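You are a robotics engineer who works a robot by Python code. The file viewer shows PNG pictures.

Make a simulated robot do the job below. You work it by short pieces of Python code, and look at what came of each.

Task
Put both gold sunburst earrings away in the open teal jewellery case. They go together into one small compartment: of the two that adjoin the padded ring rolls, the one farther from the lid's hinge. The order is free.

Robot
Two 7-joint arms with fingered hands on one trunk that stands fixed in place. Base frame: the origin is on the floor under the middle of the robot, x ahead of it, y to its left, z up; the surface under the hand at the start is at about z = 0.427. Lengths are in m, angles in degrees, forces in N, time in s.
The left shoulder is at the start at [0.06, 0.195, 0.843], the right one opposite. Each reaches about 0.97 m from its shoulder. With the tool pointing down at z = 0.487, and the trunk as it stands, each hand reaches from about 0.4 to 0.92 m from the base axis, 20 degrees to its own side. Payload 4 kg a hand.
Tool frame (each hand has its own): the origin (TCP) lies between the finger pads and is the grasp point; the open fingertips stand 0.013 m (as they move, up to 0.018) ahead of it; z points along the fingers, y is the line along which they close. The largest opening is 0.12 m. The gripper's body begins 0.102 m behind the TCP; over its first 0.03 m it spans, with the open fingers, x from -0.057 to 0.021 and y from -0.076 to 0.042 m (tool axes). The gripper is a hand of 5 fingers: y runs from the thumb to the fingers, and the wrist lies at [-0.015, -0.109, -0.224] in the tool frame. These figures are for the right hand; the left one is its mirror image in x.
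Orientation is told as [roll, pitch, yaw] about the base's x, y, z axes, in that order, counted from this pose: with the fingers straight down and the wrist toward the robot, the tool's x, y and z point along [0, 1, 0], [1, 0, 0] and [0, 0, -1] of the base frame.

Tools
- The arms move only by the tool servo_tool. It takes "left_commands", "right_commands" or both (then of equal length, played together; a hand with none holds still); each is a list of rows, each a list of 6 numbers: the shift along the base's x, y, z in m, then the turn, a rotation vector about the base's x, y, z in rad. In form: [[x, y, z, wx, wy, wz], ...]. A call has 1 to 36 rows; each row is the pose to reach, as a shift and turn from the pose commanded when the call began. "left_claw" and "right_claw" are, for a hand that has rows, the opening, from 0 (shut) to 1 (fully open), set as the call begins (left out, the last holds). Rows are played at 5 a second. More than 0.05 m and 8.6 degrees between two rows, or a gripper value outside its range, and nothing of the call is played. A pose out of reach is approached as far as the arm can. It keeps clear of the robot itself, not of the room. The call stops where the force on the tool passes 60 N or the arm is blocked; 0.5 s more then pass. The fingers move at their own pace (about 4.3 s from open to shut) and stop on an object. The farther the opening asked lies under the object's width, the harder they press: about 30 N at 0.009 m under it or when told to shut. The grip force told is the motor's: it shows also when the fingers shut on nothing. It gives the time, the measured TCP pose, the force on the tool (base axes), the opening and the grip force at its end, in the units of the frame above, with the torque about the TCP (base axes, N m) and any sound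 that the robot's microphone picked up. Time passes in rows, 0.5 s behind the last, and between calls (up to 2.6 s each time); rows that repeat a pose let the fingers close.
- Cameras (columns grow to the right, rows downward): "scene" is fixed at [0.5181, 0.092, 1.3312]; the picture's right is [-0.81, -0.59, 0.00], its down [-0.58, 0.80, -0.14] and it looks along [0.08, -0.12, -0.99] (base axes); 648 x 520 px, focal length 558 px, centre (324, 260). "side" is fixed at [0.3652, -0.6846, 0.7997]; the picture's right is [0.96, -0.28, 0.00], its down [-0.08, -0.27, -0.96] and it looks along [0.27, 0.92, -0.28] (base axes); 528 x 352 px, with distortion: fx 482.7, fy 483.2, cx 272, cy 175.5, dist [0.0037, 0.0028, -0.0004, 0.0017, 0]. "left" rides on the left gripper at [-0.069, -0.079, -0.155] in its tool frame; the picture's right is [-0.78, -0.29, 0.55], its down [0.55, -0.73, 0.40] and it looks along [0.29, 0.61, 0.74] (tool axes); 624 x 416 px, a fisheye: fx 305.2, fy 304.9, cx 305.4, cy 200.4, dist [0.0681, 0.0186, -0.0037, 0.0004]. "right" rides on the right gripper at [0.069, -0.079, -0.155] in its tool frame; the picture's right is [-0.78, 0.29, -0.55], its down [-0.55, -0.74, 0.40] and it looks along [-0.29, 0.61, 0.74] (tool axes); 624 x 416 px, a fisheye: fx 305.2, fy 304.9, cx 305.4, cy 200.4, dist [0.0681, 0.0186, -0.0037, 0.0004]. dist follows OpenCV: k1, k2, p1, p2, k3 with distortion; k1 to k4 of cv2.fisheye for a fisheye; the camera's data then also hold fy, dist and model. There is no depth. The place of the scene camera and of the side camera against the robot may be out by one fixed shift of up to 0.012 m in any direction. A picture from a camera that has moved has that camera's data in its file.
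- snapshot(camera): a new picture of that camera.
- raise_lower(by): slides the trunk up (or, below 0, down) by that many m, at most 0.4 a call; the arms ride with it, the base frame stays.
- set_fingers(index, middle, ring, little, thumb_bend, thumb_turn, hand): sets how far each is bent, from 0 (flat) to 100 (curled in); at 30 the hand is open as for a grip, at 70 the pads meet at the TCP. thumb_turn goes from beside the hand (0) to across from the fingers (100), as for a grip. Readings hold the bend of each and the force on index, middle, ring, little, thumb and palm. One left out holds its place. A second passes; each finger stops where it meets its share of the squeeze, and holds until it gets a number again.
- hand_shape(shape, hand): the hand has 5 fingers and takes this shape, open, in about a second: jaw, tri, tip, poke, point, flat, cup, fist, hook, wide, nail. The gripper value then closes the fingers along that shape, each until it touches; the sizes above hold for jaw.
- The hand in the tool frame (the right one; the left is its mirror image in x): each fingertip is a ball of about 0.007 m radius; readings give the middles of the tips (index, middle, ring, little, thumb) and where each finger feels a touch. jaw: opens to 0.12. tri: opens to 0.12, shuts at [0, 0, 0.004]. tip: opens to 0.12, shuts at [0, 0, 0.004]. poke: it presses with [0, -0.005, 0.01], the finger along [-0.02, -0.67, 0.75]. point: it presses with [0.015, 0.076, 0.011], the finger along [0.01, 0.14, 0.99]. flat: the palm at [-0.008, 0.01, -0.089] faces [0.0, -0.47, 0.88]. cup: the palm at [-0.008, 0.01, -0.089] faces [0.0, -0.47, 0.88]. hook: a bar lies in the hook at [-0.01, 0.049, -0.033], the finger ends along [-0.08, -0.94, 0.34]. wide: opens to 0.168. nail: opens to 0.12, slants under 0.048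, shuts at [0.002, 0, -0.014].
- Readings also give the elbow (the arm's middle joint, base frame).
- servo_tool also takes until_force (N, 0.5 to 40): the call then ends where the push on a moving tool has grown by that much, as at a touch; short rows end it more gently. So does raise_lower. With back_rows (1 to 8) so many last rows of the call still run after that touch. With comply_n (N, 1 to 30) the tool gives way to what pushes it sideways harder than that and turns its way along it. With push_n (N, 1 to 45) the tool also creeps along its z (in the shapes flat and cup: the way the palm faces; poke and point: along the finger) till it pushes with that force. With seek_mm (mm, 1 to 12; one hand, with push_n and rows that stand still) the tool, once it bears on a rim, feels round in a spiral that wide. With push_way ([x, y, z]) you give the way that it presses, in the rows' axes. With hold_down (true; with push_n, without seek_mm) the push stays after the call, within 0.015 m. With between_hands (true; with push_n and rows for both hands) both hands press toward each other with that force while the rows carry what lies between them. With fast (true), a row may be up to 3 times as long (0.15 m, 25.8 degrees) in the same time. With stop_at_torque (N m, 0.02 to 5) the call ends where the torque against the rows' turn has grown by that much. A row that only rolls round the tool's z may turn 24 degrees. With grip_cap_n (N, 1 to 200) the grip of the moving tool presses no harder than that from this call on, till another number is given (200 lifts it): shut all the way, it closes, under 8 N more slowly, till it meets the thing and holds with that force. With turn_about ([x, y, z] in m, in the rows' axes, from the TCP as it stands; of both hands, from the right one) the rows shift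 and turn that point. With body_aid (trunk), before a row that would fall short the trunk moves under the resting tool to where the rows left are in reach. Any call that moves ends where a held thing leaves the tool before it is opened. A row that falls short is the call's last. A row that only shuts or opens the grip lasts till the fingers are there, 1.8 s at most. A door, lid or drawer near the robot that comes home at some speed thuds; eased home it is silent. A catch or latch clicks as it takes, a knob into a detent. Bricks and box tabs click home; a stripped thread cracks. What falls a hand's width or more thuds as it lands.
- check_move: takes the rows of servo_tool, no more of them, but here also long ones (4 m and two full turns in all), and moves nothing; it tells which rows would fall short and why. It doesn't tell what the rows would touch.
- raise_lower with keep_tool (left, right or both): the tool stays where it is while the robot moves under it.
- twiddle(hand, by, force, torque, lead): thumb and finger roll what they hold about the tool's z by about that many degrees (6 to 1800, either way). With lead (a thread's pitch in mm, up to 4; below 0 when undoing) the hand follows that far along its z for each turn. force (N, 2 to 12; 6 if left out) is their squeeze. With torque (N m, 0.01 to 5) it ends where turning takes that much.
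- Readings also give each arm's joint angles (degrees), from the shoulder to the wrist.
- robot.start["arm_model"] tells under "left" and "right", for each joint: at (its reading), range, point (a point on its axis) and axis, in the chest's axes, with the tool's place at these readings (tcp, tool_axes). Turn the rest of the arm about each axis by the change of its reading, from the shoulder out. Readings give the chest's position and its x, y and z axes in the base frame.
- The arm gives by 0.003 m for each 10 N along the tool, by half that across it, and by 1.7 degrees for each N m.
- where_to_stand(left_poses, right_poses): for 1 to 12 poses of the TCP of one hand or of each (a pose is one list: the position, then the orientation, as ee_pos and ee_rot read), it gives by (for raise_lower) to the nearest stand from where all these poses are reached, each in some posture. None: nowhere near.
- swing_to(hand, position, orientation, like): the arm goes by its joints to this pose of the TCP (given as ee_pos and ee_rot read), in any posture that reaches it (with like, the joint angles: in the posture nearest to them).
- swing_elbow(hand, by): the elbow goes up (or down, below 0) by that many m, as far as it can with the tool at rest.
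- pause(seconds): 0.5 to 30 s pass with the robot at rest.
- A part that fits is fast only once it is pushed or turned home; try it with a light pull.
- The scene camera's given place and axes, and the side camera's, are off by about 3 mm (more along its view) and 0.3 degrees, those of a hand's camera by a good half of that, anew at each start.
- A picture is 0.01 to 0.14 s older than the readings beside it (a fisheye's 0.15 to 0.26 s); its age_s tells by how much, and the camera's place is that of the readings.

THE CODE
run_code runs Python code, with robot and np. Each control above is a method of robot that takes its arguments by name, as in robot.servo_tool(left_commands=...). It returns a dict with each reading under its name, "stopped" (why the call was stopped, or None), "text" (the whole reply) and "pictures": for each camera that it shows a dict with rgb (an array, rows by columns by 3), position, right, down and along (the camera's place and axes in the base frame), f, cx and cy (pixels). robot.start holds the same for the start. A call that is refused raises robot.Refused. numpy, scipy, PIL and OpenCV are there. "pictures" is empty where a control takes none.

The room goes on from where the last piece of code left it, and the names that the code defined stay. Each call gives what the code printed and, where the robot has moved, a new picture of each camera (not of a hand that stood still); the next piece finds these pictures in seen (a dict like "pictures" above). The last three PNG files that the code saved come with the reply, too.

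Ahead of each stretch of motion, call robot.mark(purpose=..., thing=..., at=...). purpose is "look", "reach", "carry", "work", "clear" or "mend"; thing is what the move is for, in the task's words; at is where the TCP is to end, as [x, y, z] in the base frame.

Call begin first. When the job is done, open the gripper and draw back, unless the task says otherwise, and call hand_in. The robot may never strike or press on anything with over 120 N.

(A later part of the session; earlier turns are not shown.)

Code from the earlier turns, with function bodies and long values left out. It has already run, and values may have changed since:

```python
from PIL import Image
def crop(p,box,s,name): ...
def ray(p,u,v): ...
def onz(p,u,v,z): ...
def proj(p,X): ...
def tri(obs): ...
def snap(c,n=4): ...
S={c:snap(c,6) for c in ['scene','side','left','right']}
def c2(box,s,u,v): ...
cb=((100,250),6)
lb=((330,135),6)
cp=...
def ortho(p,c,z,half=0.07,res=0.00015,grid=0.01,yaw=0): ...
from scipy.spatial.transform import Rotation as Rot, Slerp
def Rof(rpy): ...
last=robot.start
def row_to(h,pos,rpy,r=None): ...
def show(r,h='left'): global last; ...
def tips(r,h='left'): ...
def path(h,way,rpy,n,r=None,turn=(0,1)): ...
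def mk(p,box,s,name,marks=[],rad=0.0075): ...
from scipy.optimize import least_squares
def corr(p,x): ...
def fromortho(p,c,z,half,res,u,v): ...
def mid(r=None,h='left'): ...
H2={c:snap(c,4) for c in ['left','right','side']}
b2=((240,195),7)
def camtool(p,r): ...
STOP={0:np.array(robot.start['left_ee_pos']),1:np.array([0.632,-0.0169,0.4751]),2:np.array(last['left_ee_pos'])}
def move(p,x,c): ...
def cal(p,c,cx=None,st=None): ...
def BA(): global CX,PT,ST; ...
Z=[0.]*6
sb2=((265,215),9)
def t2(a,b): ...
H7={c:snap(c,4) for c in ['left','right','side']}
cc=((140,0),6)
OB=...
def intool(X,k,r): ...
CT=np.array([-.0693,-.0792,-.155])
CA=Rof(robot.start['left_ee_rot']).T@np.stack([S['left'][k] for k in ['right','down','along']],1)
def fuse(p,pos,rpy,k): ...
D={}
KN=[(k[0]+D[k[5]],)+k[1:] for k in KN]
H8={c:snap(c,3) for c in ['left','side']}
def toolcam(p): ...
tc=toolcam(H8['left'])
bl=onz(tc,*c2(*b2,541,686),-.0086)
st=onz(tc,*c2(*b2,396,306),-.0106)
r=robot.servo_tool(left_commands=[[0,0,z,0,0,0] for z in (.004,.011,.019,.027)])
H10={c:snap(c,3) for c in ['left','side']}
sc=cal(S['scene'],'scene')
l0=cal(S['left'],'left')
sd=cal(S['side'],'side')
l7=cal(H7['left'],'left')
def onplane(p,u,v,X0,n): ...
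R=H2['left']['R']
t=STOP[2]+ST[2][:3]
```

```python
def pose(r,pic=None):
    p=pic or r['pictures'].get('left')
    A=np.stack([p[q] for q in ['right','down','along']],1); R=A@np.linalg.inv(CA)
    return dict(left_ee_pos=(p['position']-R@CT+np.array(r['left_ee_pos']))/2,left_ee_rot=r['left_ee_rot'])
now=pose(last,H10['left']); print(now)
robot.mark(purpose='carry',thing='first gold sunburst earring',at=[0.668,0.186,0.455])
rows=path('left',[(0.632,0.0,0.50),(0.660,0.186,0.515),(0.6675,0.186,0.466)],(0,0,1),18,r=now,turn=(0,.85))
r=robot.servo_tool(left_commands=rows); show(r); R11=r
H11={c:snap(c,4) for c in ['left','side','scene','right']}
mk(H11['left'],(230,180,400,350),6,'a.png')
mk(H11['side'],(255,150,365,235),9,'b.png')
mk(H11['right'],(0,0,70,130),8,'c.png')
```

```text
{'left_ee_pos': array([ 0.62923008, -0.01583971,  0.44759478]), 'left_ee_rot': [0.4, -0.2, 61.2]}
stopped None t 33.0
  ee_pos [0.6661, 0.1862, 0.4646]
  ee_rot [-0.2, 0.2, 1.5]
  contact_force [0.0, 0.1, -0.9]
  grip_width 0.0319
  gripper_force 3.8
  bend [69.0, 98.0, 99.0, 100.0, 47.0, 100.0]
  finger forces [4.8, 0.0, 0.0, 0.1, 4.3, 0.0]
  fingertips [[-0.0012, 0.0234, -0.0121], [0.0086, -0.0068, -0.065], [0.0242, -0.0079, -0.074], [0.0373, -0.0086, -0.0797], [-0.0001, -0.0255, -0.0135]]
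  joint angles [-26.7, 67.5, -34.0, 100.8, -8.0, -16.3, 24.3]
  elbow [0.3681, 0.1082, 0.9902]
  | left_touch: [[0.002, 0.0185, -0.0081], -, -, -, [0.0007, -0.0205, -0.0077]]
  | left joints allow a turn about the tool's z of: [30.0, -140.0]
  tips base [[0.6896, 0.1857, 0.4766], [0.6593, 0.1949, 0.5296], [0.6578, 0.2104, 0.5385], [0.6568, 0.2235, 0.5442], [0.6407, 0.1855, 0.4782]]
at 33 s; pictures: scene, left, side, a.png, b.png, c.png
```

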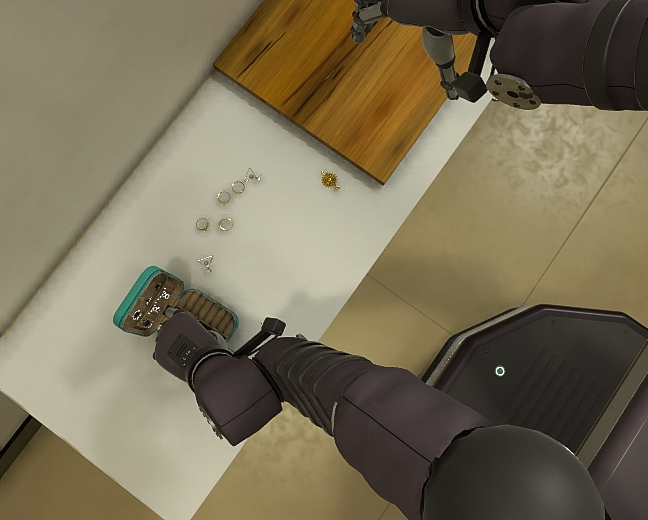

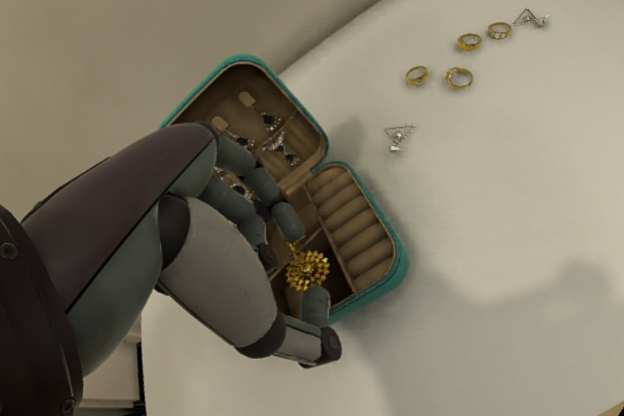

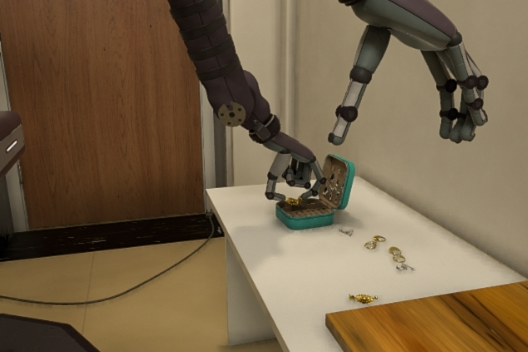

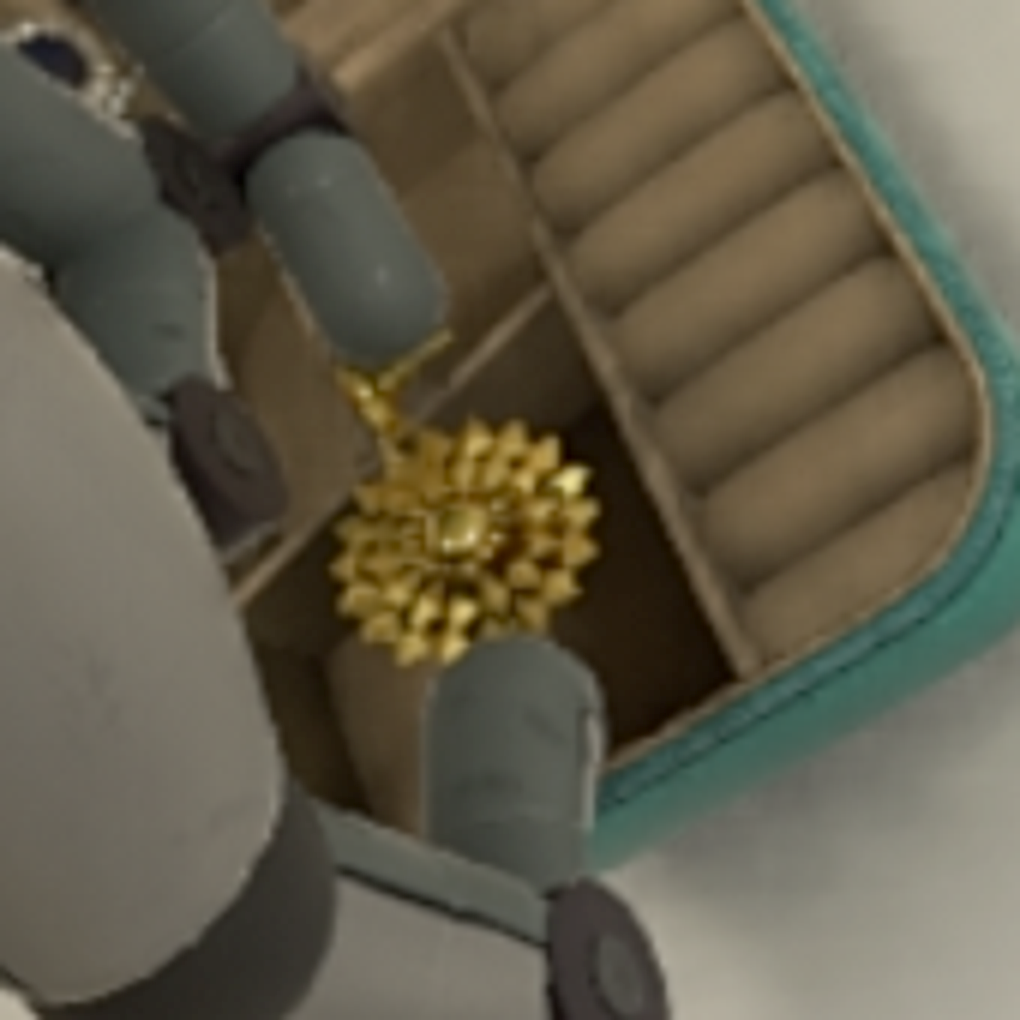

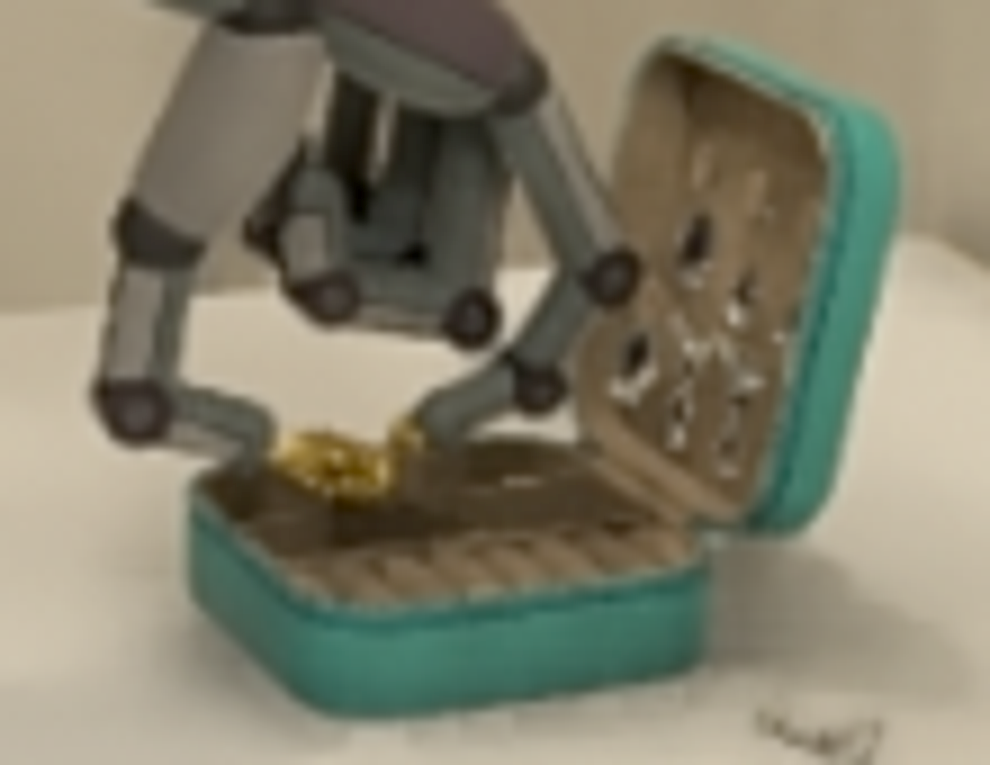

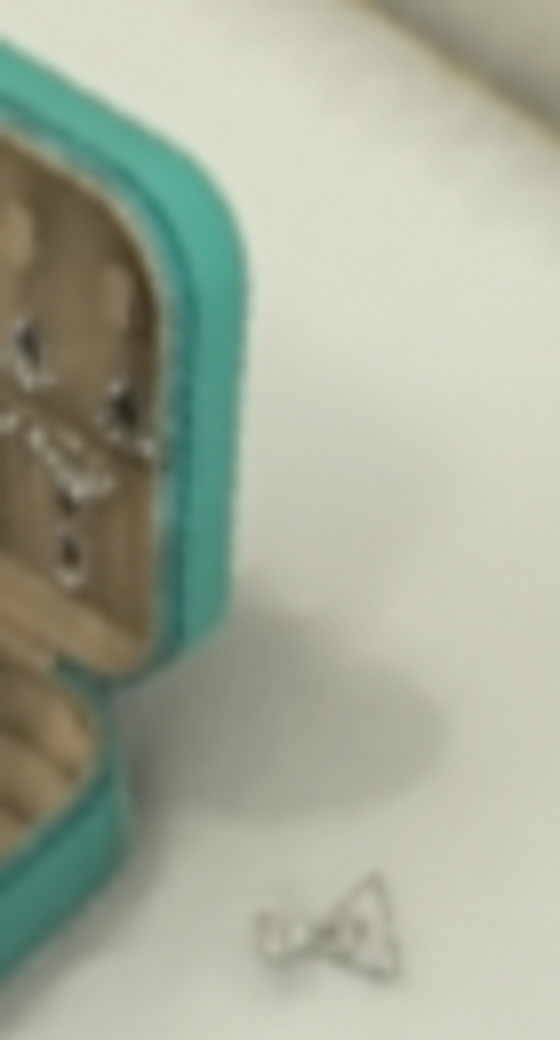

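```python
b4=((230,180),6); sb4=((255,150),9)
STOP[11]=None; D[11]=fuse(H11['left'],np.array(R11['left_ee_pos']),R11['left_ee_rot'],11)
T11=tips(R11)[[0,4]]+D[11]
OB+=[('rollmid','left',H11['left'],c2(*b4,560,280),.8),
('rollnear','left',H11['left'],c2(*b4,752,683),.8),('rollnear','scene',S['scene'],c2(*cb,763,525),.7),('rollnear','left',S['left'],c2(*lb,722,761),.8),
('j2','left',H11['left'],c2(*b4,52,55),1.),('j2','scene',S['scene'],c2(*cb,285,435),.6),('j2','left',S['left'],c2(*lb,305,488),.6),('j2','left',H7['left'],c2(*cc,388,378),.6),('j2','side',S['side'],c2((265,145),8,485,355),.6),
('E','left',H11['left'],c2(*b4,466,545),.8),('E','side',H11['side'],c2(*sb4,336,466),.6),
('E_stud','left',H11['left'],c2(*b4,364,393),1.),('E_stud','side',H11['side'],c2(*sb4,407,440),.7)]
KN+=[(T11[0],'left',H11['left'],c2(*b4,385,305),1.5,11),(T11[1],'left',H11['left'],c2(*b4,512,720),1.5,11),(T11[0],'side',H11['side'],c2(*sb4,438,422),.8,11),(T11[1],'side',H11['side'],c2(*sb4,240,432),.8,11)]
BA()
print('tcp',STOP[11]+ST[11][:3],'tips',T11+ST[11][:3])
pl=cal(H11['left'],'left')
Image.fromarray(ortho(pl,(0.67,0.19),PT['rollmid'][2],half=.04,res=.0001,grid=.005)).save('a.png')
# disc tilt from petal tips
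pet=[(475,421),(520,422),(556,436),(586,470),(600,509),(599,552),(580,593),(545,632),(445,664),(403,665),(368,643),(340,609),(331,569),(335,527),(357,492)]
def fitdisc(pl,uvs,c0,yaw=6.5):
    def f(x):
        n=Rot.from_euler('xyz',[x[0],x[1],yaw],degrees=True).apply([0,0,1]); c=np.array([x[2],x[3],c0[2]])
        return [1000*(np.linalg.norm(onplane(pl,*uv,c,n)-c)-x[4]) for uv in uvs]
    for a in (0,40):
        s=least_squares(f,[a,0,c0[0],c0[1],.013],x_scale=[1,1,.001,.001,.001]); print(s.x.round(4),s.cost)
fitdisc(pl,[c2(*b4,*q) for q in pet],PT['E'])
```

```text
11 from cam [0.6652 0.1845 0.4642] read [0.6661 0.1862 0.4646]
cost 27.285758819486805 233 max 1.966234167252747
left [ 0.0012  0.0006 -0.001  -0.0012  0.0013  0.0006]
right [ 0.001  -0.0004 -0.0005  0.      0.0009  0.0011]
scene [ 0.0002  0.0001 -0.0016  0.0002  0.0007 -0.0005  0.0001 -0.0038 -0.0047]
side [ 0.0004  0.001  -0.0004 -0.0029  0.002  -0.0003  0.0001 -0.0038 -0.0047]
0 [-0.0005 -0.     -0.0005  0.0003  0.0006  0.0002]
1 [-0.0004 -0.0001 -0.0012  0.0007  0.0006  0.0001]
2 [ 0.0014 -0.0004  0.0018 -0.0006 -0.0004  0.0007]
6 [-0.0009 -0.0002 -0.0009 -0.0001  0.     -0.    ]
7 [-0.0002  0.0001 -0.0004 -0.0002  0.0002 -0.0011]
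11 [ 0.0004  0.0008  0.0009 -0.0001 -0.      0.0004]
A [ 0.6307 -0.0185  0.4278] [0.0008 0.0006 0.0012]
A2 [ 0.6277 -0.019   0.4288] [0.0006 0.0008 0.0012]
A2_ball [ 0.6191 -0.0334  0.4309] [0.0006 0.0006 0.001 ]
A2_stud [ 0.6369 -0.0009  0.4329] [0.0007 0.0009 0.0012]
A_ball [ 0.6214 -0.0331  0.4299] [0.0006 0.0006 0.0009]
A_stud [ 0.6411 -0.0017  0.4315] [0.0008 0.0007 0.0013]
B [ 0.6668 -0.1329  0.4284] [0.0007 0.0007 0.0011]
B_ball [ 0.6835 -0.1361  0.431 ] [0.0007 0.0007 0.001 ]
B_stud [ 0.6476 -0.1293  0.4324] [0.0007 0.0008 0.0014]
E [0.6654 0.1906 0.4679] [0.0012 0.0014 0.0018]
E_stud [0.685  0.1949 0.4714] [0.0015 0.0016 0.002 ]
cross [0.6885 0.2057 0.4528] [0.0009 0.001  0.0014]
j2 [0.751  0.2225 0.4775] [0.0009 0.001  0.0011]
leftmid [0.6785 0.2318 0.459 ] [0.0025 0.0016 0.0083]
rollmid [0.6961 0.1763 0.4535] [0.0008 0.0008 0.0013]
rollnear [0.6428 0.1717 0.4561] [0.0012 0.0011 0.0034]
tcp [0.66606835 0.1861705  0.4653244 ] tips [[0.68953274 0.18562678 0.47734676]
 [0.64062574 0.18545136 0.47891359]]
[19.1666  7.9103  0.666   0.1907  0.0144] 0.2432956946855316
[19.1666  7.9103  0.666   0.1907  0.0144] 0.2432956946852069
at 33 s; pictures: a.png
```

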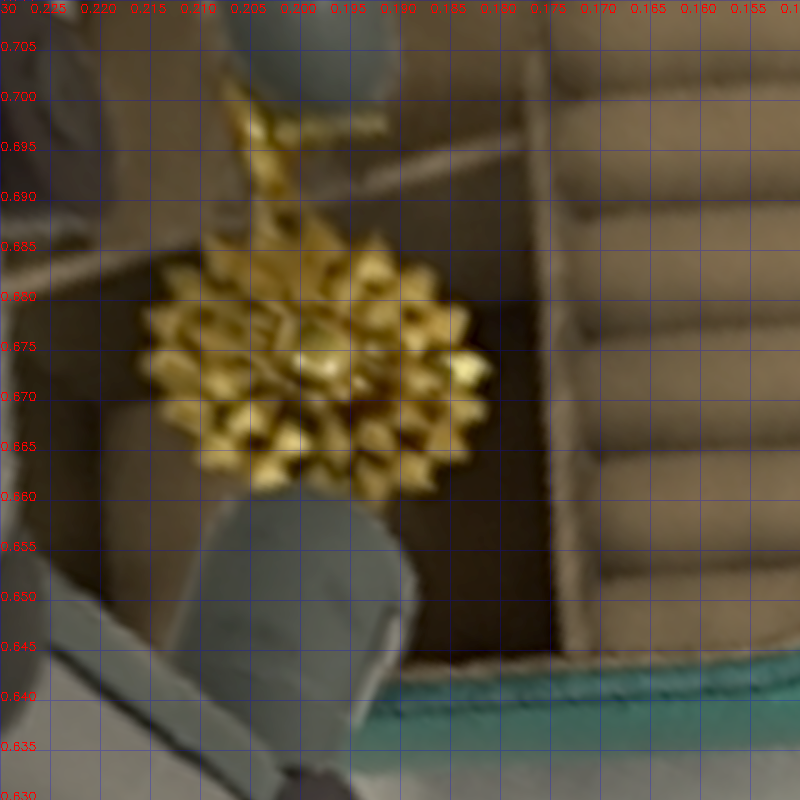

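```python
tcp=STOP[11]+ST[11][:3]; ab=PT['E']-tcp
rv=Rot.from_euler('xyz',[12,1,-4],degrees=True).as_rotvec(); d=np.array([-.0012,-.0024,-.0112])
rows=[[float(x) for x in [*(d*np.array([a,a,b])),*(rv*a)]] for a,b in [(.2,.1),(.55,.3),(.85,.55),(1,.78),(1,.93),(1,1)]]
r=robot.servo_tool(left_commands=rows,turn_about=[float(x) for x in ab],until_force=3); show(r); R12=r
H12={c:snap(c,4) for c in ['left','side']}
mk(H12['left'],(230,180,400,350),6,'a.png')
mk(H12['side'],(255,150,365,235),9,'b.png')
```

```text
stopped None t 34.5
  ee_pos [0.6656, 0.1847, 0.4542]
  ee_rot [11.9, 1.0, -2.6]
  contact_force [-0.2, 0.3, 0.0]
  grip_width 0.0319
  gripper_force 4.4
  bend [69.0, 98.0, 99.0, 100.0, 47.0, 100.0]
  finger forces [4.8, 0.0, 0.0, 0.1, 4.3, 0.0]
  fingertips [[-0.0012, 0.0234, -0.0121], [0.0086, -0.0068, -0.065], [0.0242, -0.0079, -0.074], [0.0373, -0.0086, -0.0797], [-0.0001, -0.0255, -0.0135]]
  joint angles [-37.1, 78.1, -43.4, 98.3, -1.8, -13.2, 22.6]
  elbow [0.3533, 0.0304, 0.953]
  | left_touch: [[0.0018, 0.0179, -0.0085], -, -, -, [0.0003, -0.0197, -0.0067]]
  | left joints allow a turn about the tool's z of: [40.0, -130.0]
  tips base [[0.689, 0.18, 0.4654], [0.6597, 0.18, 0.5197], [0.6594, 0.1934, 0.5317], [0.6594, 0.2051, 0.54], [0.6402, 0.183, 0.4678]]
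at 34 s; pictures: scene, left, side, a.png, b.png
```

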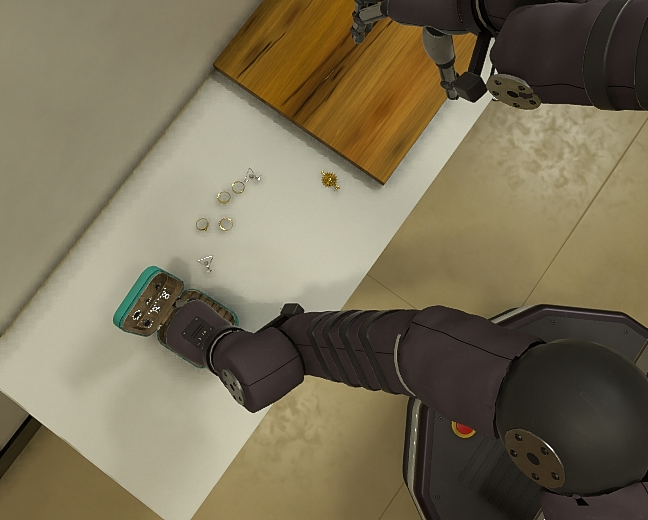

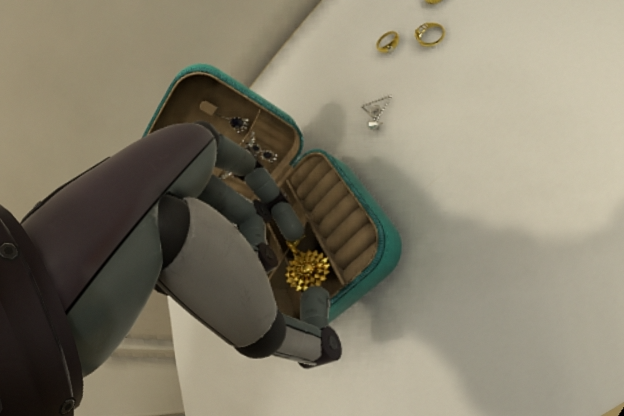

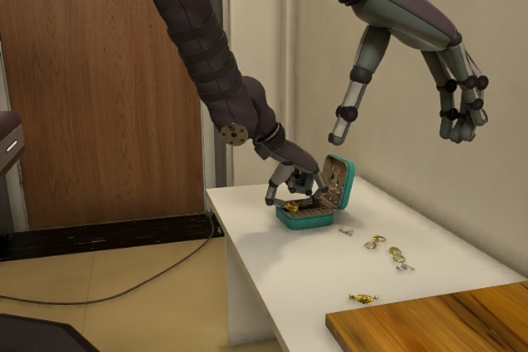

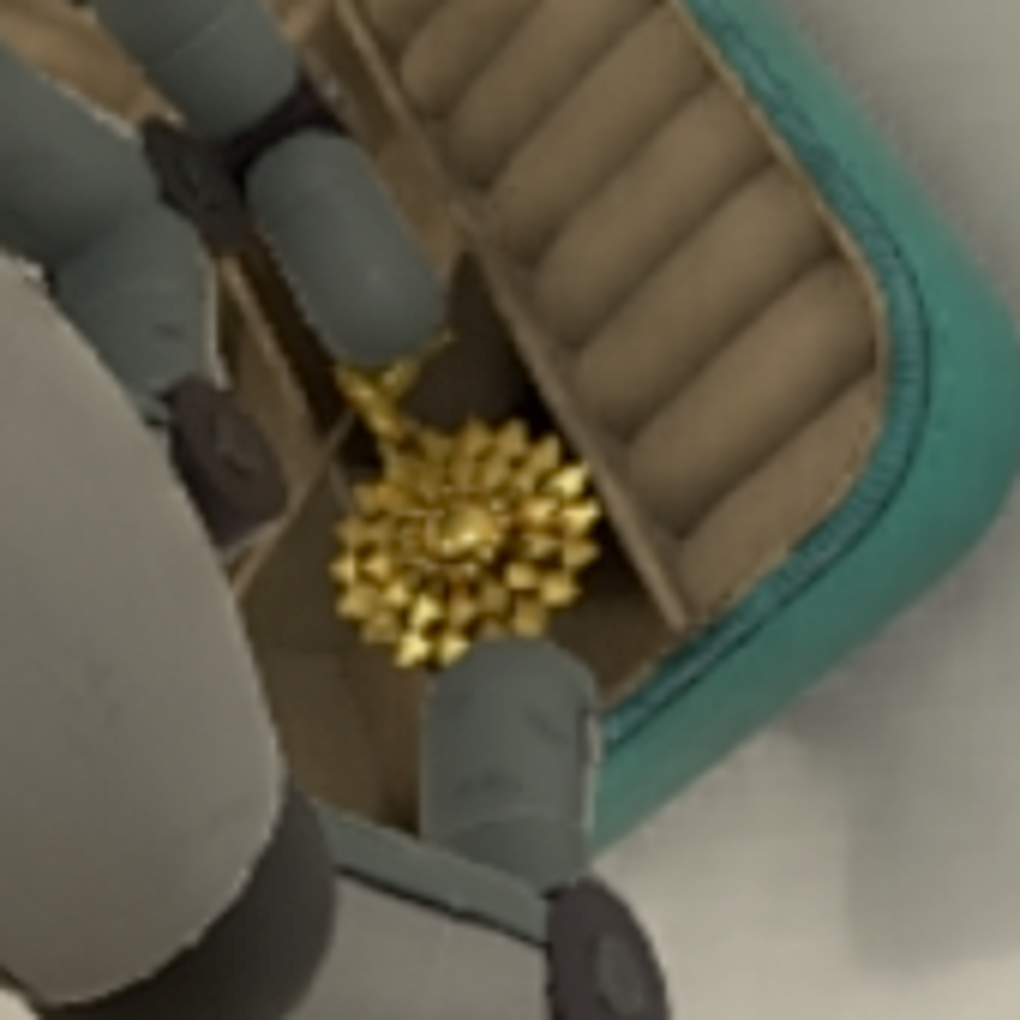

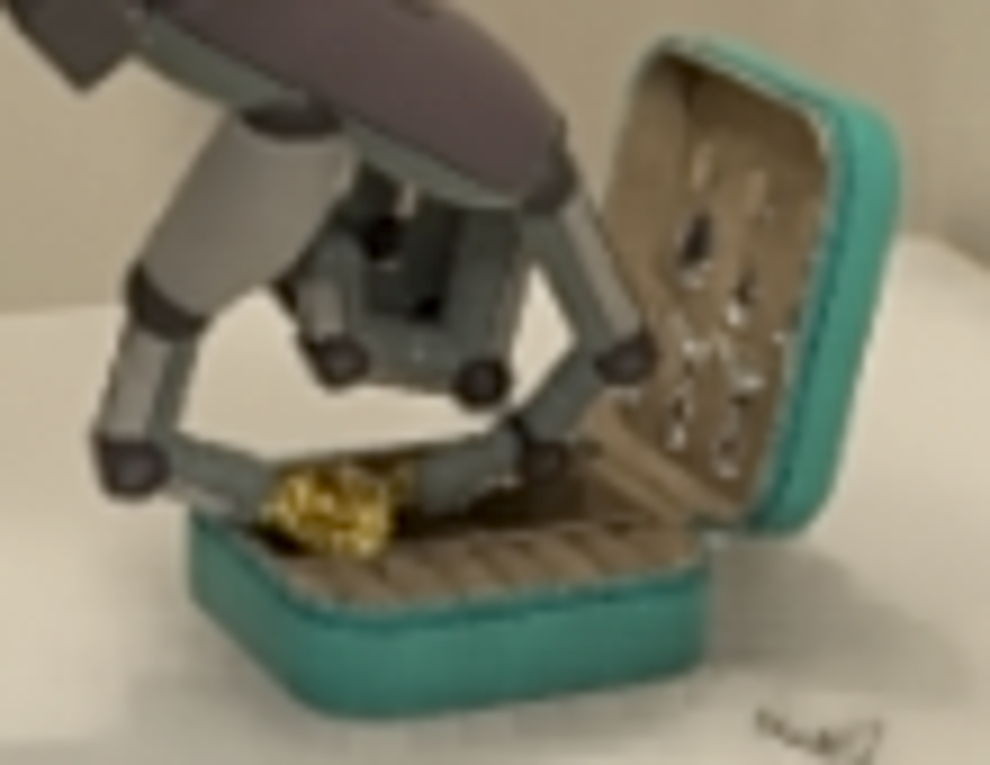

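```python
D[12]=fuse(H12['left'],np.array(R12['left_ee_pos']),R12['left_ee_rot'],12)
T12=tips(R12)[[0,4]]+D[12]
OB+=[('rollmid','left',H12['left'],c2(*b4,474,238),1.2),('rollnear','left',H12['left'],c2(*b4,689,632),.8),('cross','left',H12['left'],c2(*b4,329,447),.8),
('F','left',H12['left'],c2(*b4,466,545),.8),('F','side',H12['side'],c2(*sb4,338,512),.6),
('F_stud','left',H12['left'],c2(*b4,364,393),1.),('F_stud','side',H12['side'],c2(*sb4,405,486),1.)]
KN+=[(T12[0],'left',H12['left'],c2(*b4,385,305),1.5,12),(T12[1],'left',H12['left'],c2(*b4,508,723),1.5,12),(T12[0],'side',H12['side'],c2(*sb4,445,482),1,12),(T12[1],'side',H12['side'],c2(*sb4,240,484),1,12)]
def same(a,b,ka,kb,pa,pb):
    return lambda pt:(np.linalg.norm(pt[a]-cal(pa,'left')['position'])-np.linalg.norm(pt[b]-cal(pb,'left')['position']))/.0007
BA()
print('tcp',STOP[12]+ST[12][:3],'tips',T12+ST[12][:3])
pl=cal(H12['left'],'left'); fitdisc(pl,[c2(*b4,*q) for q in pet],PT['F'])
print(intool(PT['F'],12,R12),intool(PT['E'],11,R11),intool(PT['F_stud'],12,R12),intool(PT['E_stud'],11,R11))
```

```text
12 from cam [0.6644 0.1833 0.4537] read [0.6656 0.1847 0.4542]
cost 31.646628679960777 261 max 1.9973677880090488
left [ 0.0013  0.0007 -0.001  -0.001   0.0013  0.0007]
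right [ 0.0011 -0.0004 -0.0005 -0.0002  0.0011  0.0011]
scene [ 0.0002  0.0001 -0.0013  0.0001  0.0007  0.      0.0002 -0.004  -0.0048]
side [ 0.0004  0.0009 -0.0007 -0.003   0.0017 -0.0005  0.0002 -0.004  -0.0048]
0 [-0.0004 -0.0001 -0.0006  0.0003  0.0005  0.    ]
1 [-0.0003 -0.0002 -0.0013  0.0007  0.0005  0.0001]
2 [ 0.0015 -0.0005  0.0018 -0.0006 -0.0004  0.0007]
6 [-0.0009 -0.0003 -0.0009 -0.0001  0.     -0.    ]
7 [-0.0002  0.     -0.0005 -0.0003  0.0003 -0.0014]
11 [ 0.0004  0.0004  0.0009 -0.0001 -0.0001  0.0005]
12 [-0.0003  0.001   0.0003 -0.      0.0001  0.0001]
A [ 0.6307 -0.0187  0.4276] [0.0008 0.0006 0.0012]
A2 [ 0.6277 -0.0191  0.4286] [0.0006 0.0008 0.0012]
A2_ball [ 0.6191 -0.0335  0.4306] [0.0006 0.0006 0.001 ]
A2_stud [ 0.6369 -0.001   0.4327] [0.0007 0.0009 0.0012]
A_ball [ 0.6214 -0.0333  0.4298] [0.0006 0.0006 0.0009]
A_stud [ 0.6411 -0.0018  0.4314] [0.0008 0.0007 0.0012]
B [ 0.6668 -0.1331  0.4283] [0.0007 0.0007 0.0011]
B_ball [ 0.6835 -0.1363  0.4308] [0.0007 0.0006 0.001 ]
B_stud [ 0.6476 -0.1295  0.4323] [0.0007 0.0008 0.0013]
E [0.6652 0.19   0.4679] [0.0011 0.0013 0.0018]
E_stud [0.6848 0.1943 0.4715] [0.0015 0.0015 0.002 ]
F [0.665  0.1896 0.4567] [0.0014 0.0019 0.002 ]
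F_stud [0.6835 0.1901 0.4624] [0.0023 0.0026 0.0029]
cross [0.6887 0.2053 0.4529] [0.0008 0.0009 0.0012]
j2 [0.7511 0.2221 0.4774] [0.0009 0.0009 0.0011]
leftmid [0.6788 0.2316 0.4584] [0.0025 0.0016 0.0083]
rollmid [0.6962 0.1759 0.4532] [0.0008 0.0008 0.0012]
rollnear [0.6434 0.1716 0.4541] [0.0009 0.001  0.0021]
tcp [0.6647093  0.18499141 0.45430478] tips [[0.68811731 0.1802554  0.46548714]
 [0.63933866 0.18325891 0.46793706]]
[31.7311  5.9664  0.6655  0.1895  0.0145] 0.24684138513901696
[31.7311  5.9664  0.6655  0.1895  0.0145] 0.2468413851388782
[ 0.005   0.     -0.0014] [ 0.0043 -0.0008 -0.0027] [ 0.0076  0.0184 -0.007 ] [ 0.008   0.0189 -0.0063]
at 34 s; pictures: none, as the robot has not moved
```

```python
robot.mark(purpose='clear',thing='first gold sunburst earring',at=[0.665,0.1845,0.4535])
r=robot.servo_tool(left_commands=[[0,-.0004,-.0006,0,0,0]]*3,left_claw=0.38); show(r); R13=r
H13={c:snap(c,4) for c in ['left','side']}
mk(H13['left'],(230,180,400,350),6,'a.png')
mk(H13['side'],(255,150,365,235),9,'b.png')
```

```text
stopped None t 35.8
  ee_pos [0.6639, 0.1831, 0.4542]
  ee_rot [11.9, 1.0, -2.6]
  contact_force [-0.2, -0.3, 0.7]
  grip_width 0.044
  gripper_force 0.1
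  bend [62.0, 93.0, 95.0, 96.0, 43.0, 100.0]
  finger forces [0.0, 0.0, 0.0, 0.0, 0.0, 0.1]
  fingertips [[0.0003, 0.03, -0.0127], [0.0085, -0.008, -0.0559], [0.0248, -0.0096, -0.066], [0.0374, -0.0112, -0.0732], [-0.0006, -0.0309, -0.0144]]
  joint angles [-37.3, 78.3, -43.4, 98.2, -1.6, -13.2, 22.7]
  elbow [0.3523, 0.0277, 0.951]
  | left joints allow a turn about the tool's z of: [40.0, -130.0]
  tips base [[0.694, 0.1794, 0.4662], [0.6567, 0.1802, 0.5108], [0.656, 0.1941, 0.5241], [0.6551, 0.205, 0.5337], [0.6331, 0.1809, 0.4687]]
at 36 s; pictures: scene, left, side, a.png, b.png
```

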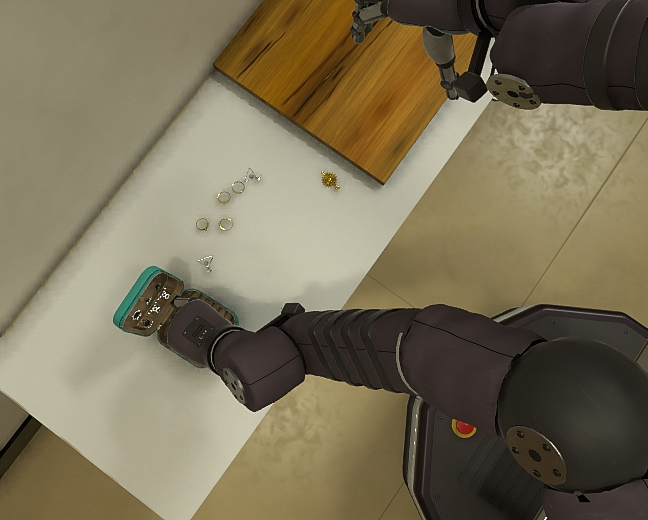

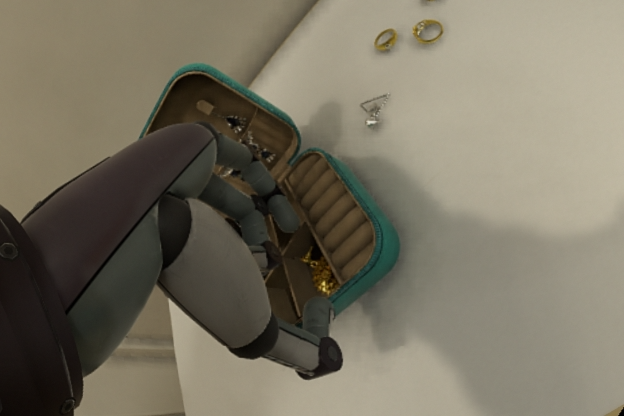

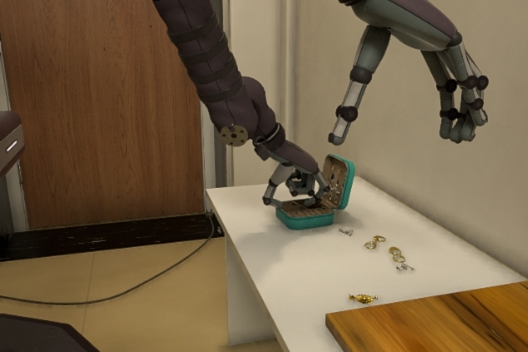

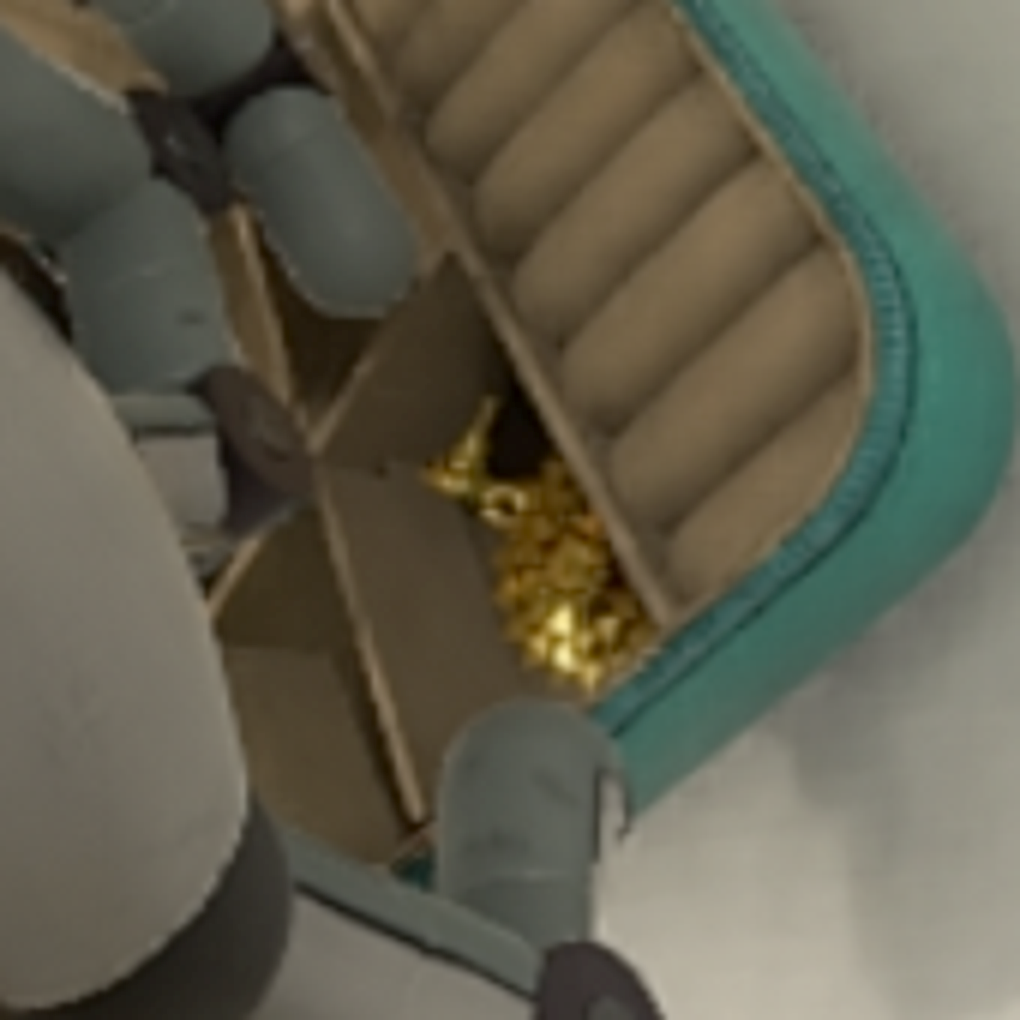

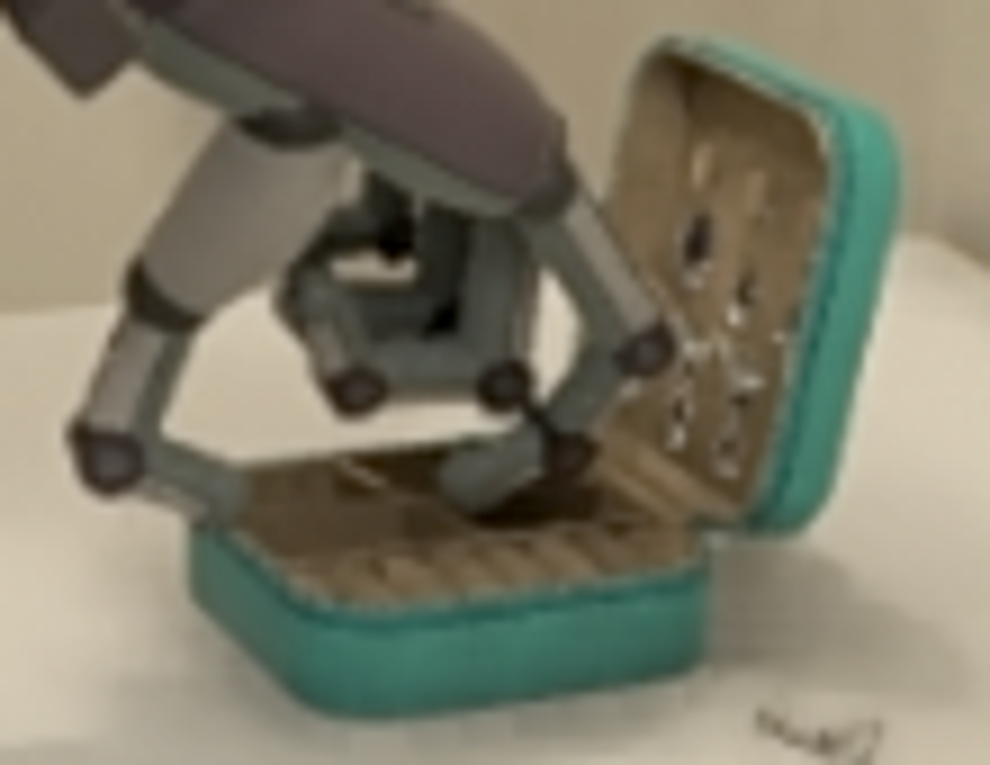

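```python
now=pose(R13,H13['left'])
rpy=(0,2,-16); R=Rof(rpy)
goal=np.array([0.6648,-0.1309,0.4475])-R@np.array([0,-.0005,-.0135])
robot.mark(purpose='reach',thing='second gold sunburst earring',at=[round(goal[0],4),round(goal[1],4),0.422])
p0=np.array(now['left_ee_pos'])
rows=path('left',[p0+[-.006,0,.075],goal+[0,0,.11],goal],rpy,20,r=now,turn=(.12,.8))
r=robot.servo_tool(left_commands=rows); show(r); R14=r
H14={c:snap(c,4) for c in ['left','side','scene','right']}
mk(H14['left'],(240,195,380,345),7,'a.png')
mk(H14['side'],(310,240,420,320),9,'b.png')
mk(H14['scene'],(150,280,250,375),9,'c.png')
```

```text
stopped None t 40.2
  ee_pos [0.6664, -0.1322, 0.4343]
  ee_rot [-0.2, 2.2, -16.0]
  contact_force [0.2, -0.4, 1.1]
  grip_width 0.044
  gripper_force 0.1
  bend [62.0, 93.0, 95.0, 96.0, 43.0, 100.0]
  finger forces [0.1, 0.0, 0.1, 0.0, 0.0, 0.0]
  fingertips [[0.0003, 0.03, -0.0127], [0.0085, -0.008, -0.0559], [0.0248, -0.0096, -0.066], [0.0374, -0.0112, -0.0732], [-0.0006, -0.0309, -0.0144]]
  joint angles [-47.8, 88.0, -30.6, 73.9, -0.4, 1.9, 29.6]
  elbow [0.3088, -0.0431, 0.9071]
  | left joints allow a turn about the tool's z of: [80.0, -70.0]
  tips base [[0.6958, -0.1403, 0.4458], [0.6632, -0.1222, 0.4904], [0.6665, -0.1062, 0.5005], [0.6687, -0.0937, 0.5077], [0.6371, -0.1244, 0.4499]]
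at 40 s; pictures: scene, left, side, a.png, b.png, c.png
```

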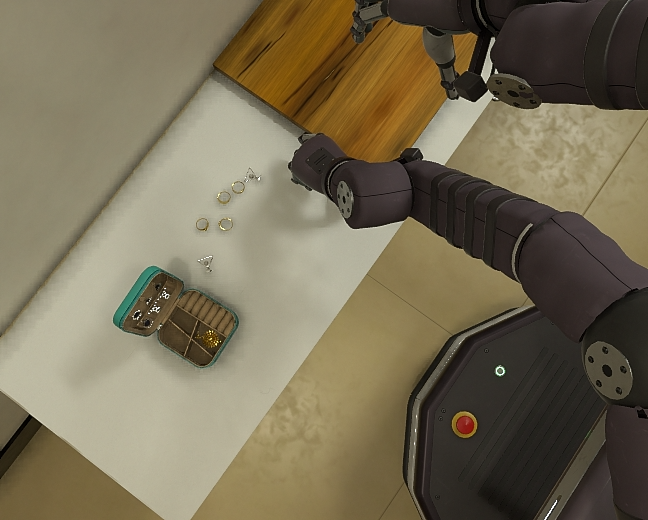

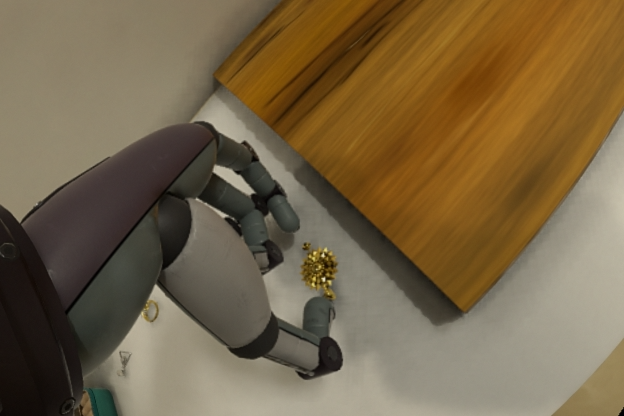

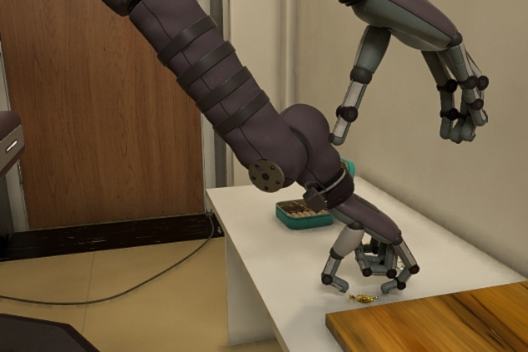

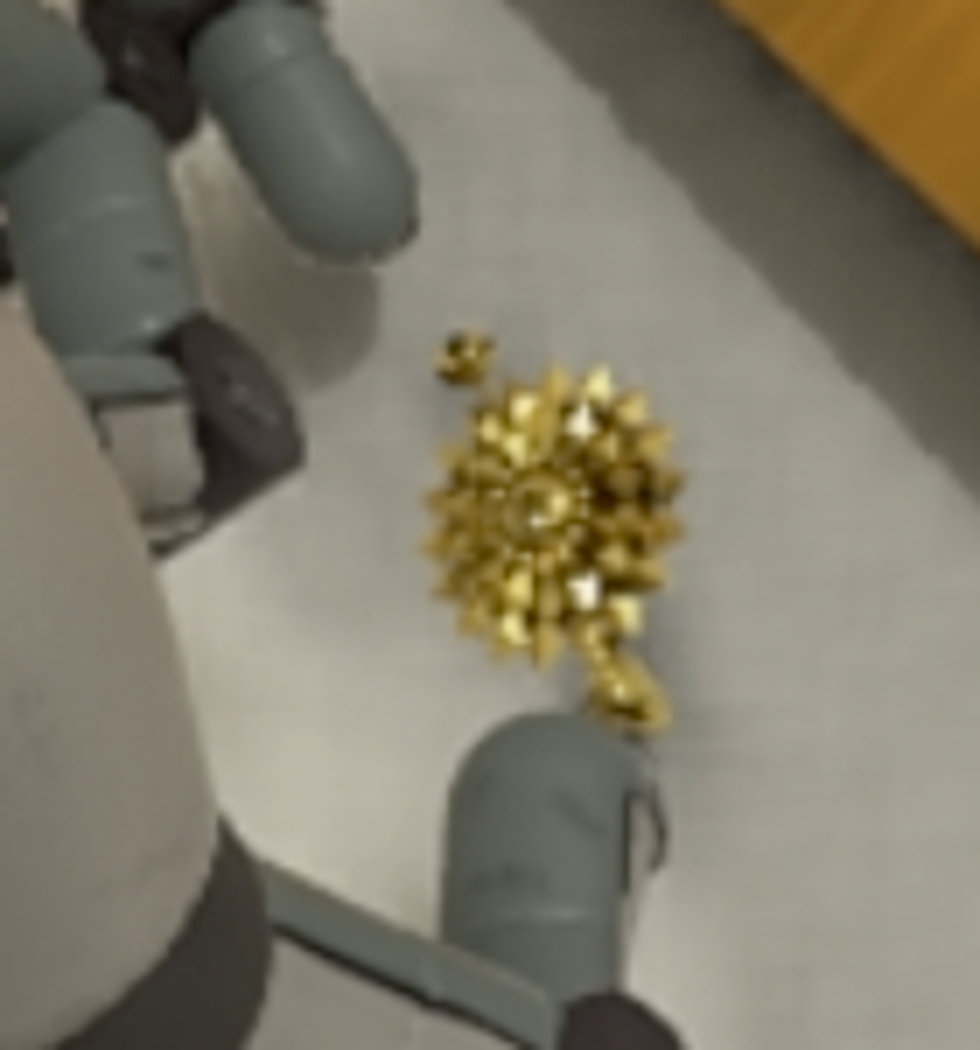

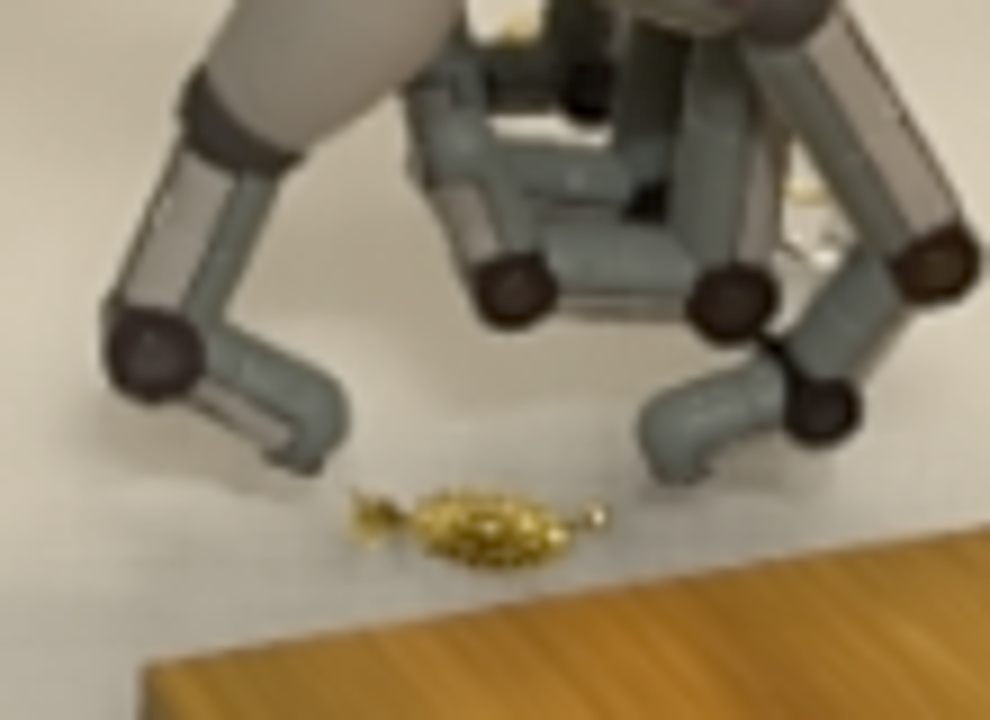

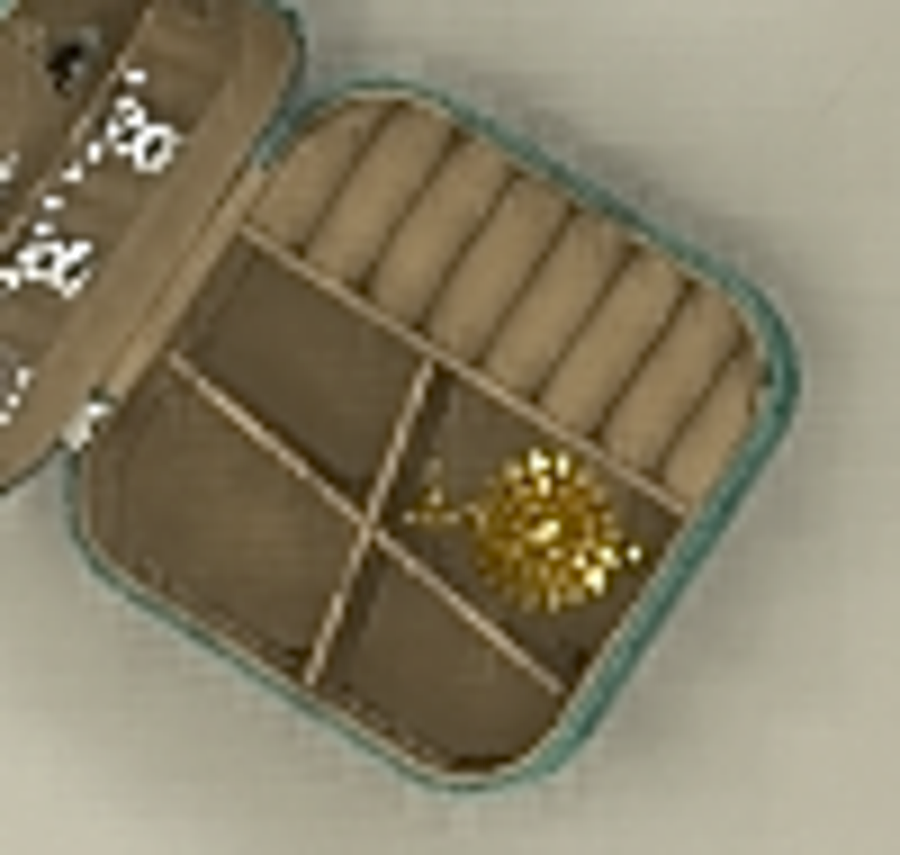

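```python
D[14]=fuse(H14['left'],np.array(R14['left_ee_pos']),R14['left_ee_rot'],14)
T14=tips(R14)[[0,4]]+D[14]; sb5=((310,240),9)
OB+=[('B','left',H14['left'],c2(*b2,555,516),.8),('B_ball','left',H14['left'],c2(*b2,466,358),.5),('B_stud','left',H14['left'],c2(*b2,629,693),1.)]
KN+=[(T14[0],'left',H14['left'],c2(*b2,350,198),1.3,14),(T14[1],'left',H14['left'],c2(*b2,545,808),1.3,14),(T14[0],'side',H14['side'],c2(*sb5,680,432),.7,14),(T14[1],'side',H14['side'],c2(*sb5,298,414),.7,14)]
BA()
print('tcp',STOP[14]+ST[14][:3],'tips',T14+ST[14][:3])
sc=cal(H14['scene'],'scene'); b6=((150,280),9)
for n,uv in dict(cross=(372,528),near=(563,692),far=(173,352),rollmid=(433,360),leftmid=(308,685),rollnear=(688,513)).items(): print(n,onz(sc,*c2(*b6,*uv),.4532))
for n,uv,z in [('disc',(545,530),.433),('stud',(430,512),.436),('bead',(632,553),.434)]: print(n,onz(sc,*c2(*b6,*uv),z))
```

```text
14 from cam [ 0.6658 -0.1319  0.4332] read [ 0.6664 -0.1322  0.4343]
cost 34.12192533973466 281 max 1.936644421983894
left [ 0.0015  0.0007 -0.0009 -0.0009  0.001   0.0006]
right [ 0.001  -0.0004 -0.0005 -0.0002  0.0011  0.0011]
scene [ 0.0002  0.0002 -0.0011 -0.0001  0.0007  0.      0.0004 -0.0042 -0.005 ]
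side [ 0.0004  0.0009 -0.0008 -0.0027  0.0015 -0.0002  0.0004 -0.0042 -0.005 ]
0 [-0.0004 -0.0001 -0.0007  0.0005  0.0006 -0.0001]
1 [-0.0002 -0.     -0.0014  0.0007  0.0005  0.0002]
2 [ 0.0016 -0.0003  0.0017 -0.0006 -0.0005  0.0008]
6 [-0.0009 -0.0001 -0.0009 -0.0001  0.     -0.    ]
7 [-0.0002  0.0001 -0.0006 -0.0003  0.0003 -0.0015]
11 [ 0.0004  0.0004  0.0009 -0.0001 -0.0001  0.0005]
12 [-0.0003  0.0011  0.0004 -0.      0.0001  0.0001]
14 [-0.     -0.0007  0.0003 -0.0001 -0.     -0.    ]
A [ 0.6307 -0.0186  0.4275] [0.0007 0.0006 0.0012]
A2 [ 0.6278 -0.019   0.4285] [0.0006 0.0008 0.0011]
A2_ball [ 0.6192 -0.0334  0.4305] [0.0005 0.0006 0.0009]
A2_stud [ 0.637  -0.0009  0.4326] [0.0007 0.0009 0.0011]
A_ball [ 0.6214 -0.0332  0.4297] [0.0006 0.0005 0.0009]
A_stud [ 0.6412 -0.0018  0.4313] [0.0008 0.0007 0.0012]
B [ 0.6668 -0.1329  0.4282] [0.0006 0.0006 0.001 ]
B_ball [ 0.6835 -0.1361  0.4308] [0.0006 0.0006 0.0009]
B_stud [ 0.6476 -0.1294  0.432 ] [0.0007 0.0006 0.0012]
E [0.6652 0.1899 0.468 ] [0.0011 0.0013 0.0018]
E_stud [0.6847 0.1942 0.4715] [0.0015 0.0015 0.002 ]
F [0.6649 0.1894 0.4568] [0.0014 0.0019 0.002 ]
F_stud [0.6834 0.19   0.4625] [0.0023 0.0026 0.0029]
cross [0.6888 0.2052 0.4528] [0.0008 0.0009 0.0012]
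j2 [0.7511 0.2221 0.4774] [0.0009 0.0009 0.0011]
leftmid [0.6788 0.2316 0.4583] [0.0025 0.0016 0.0083]
rollmid [0.6962 0.1759 0.4531] [0.0008 0.0008 0.0012]
rollnear [0.6435 0.1716 0.454 ] [0.0009 0.0009 0.0021]
tcp [ 0.66607347 -0.13277978  0.43405266] tips [[ 0.69545358 -0.14084618  0.44559054]
 [ 0.6367723  -0.12494969  0.44963023]]
cross [0.68731184 0.20551892 0.4532    ]
near [0.64365009 0.20834527 0.4532    ]
far [0.73377953 0.20185013 0.4532    ]
rollmid [0.69643587 0.1765516  0.4532    ]
leftmid [0.67983601 0.23304474 0.4532    ]
rollnear [0.64472198 0.17156504 0.4532    ]
disc [0.66628246 0.19063569 0.433     ]
stud [0.68408509 0.19965329 0.436     ]
bead [0.65126015 0.18472821 0.434     ]
at 40 s; pictures: none, as the robot has not moved
```

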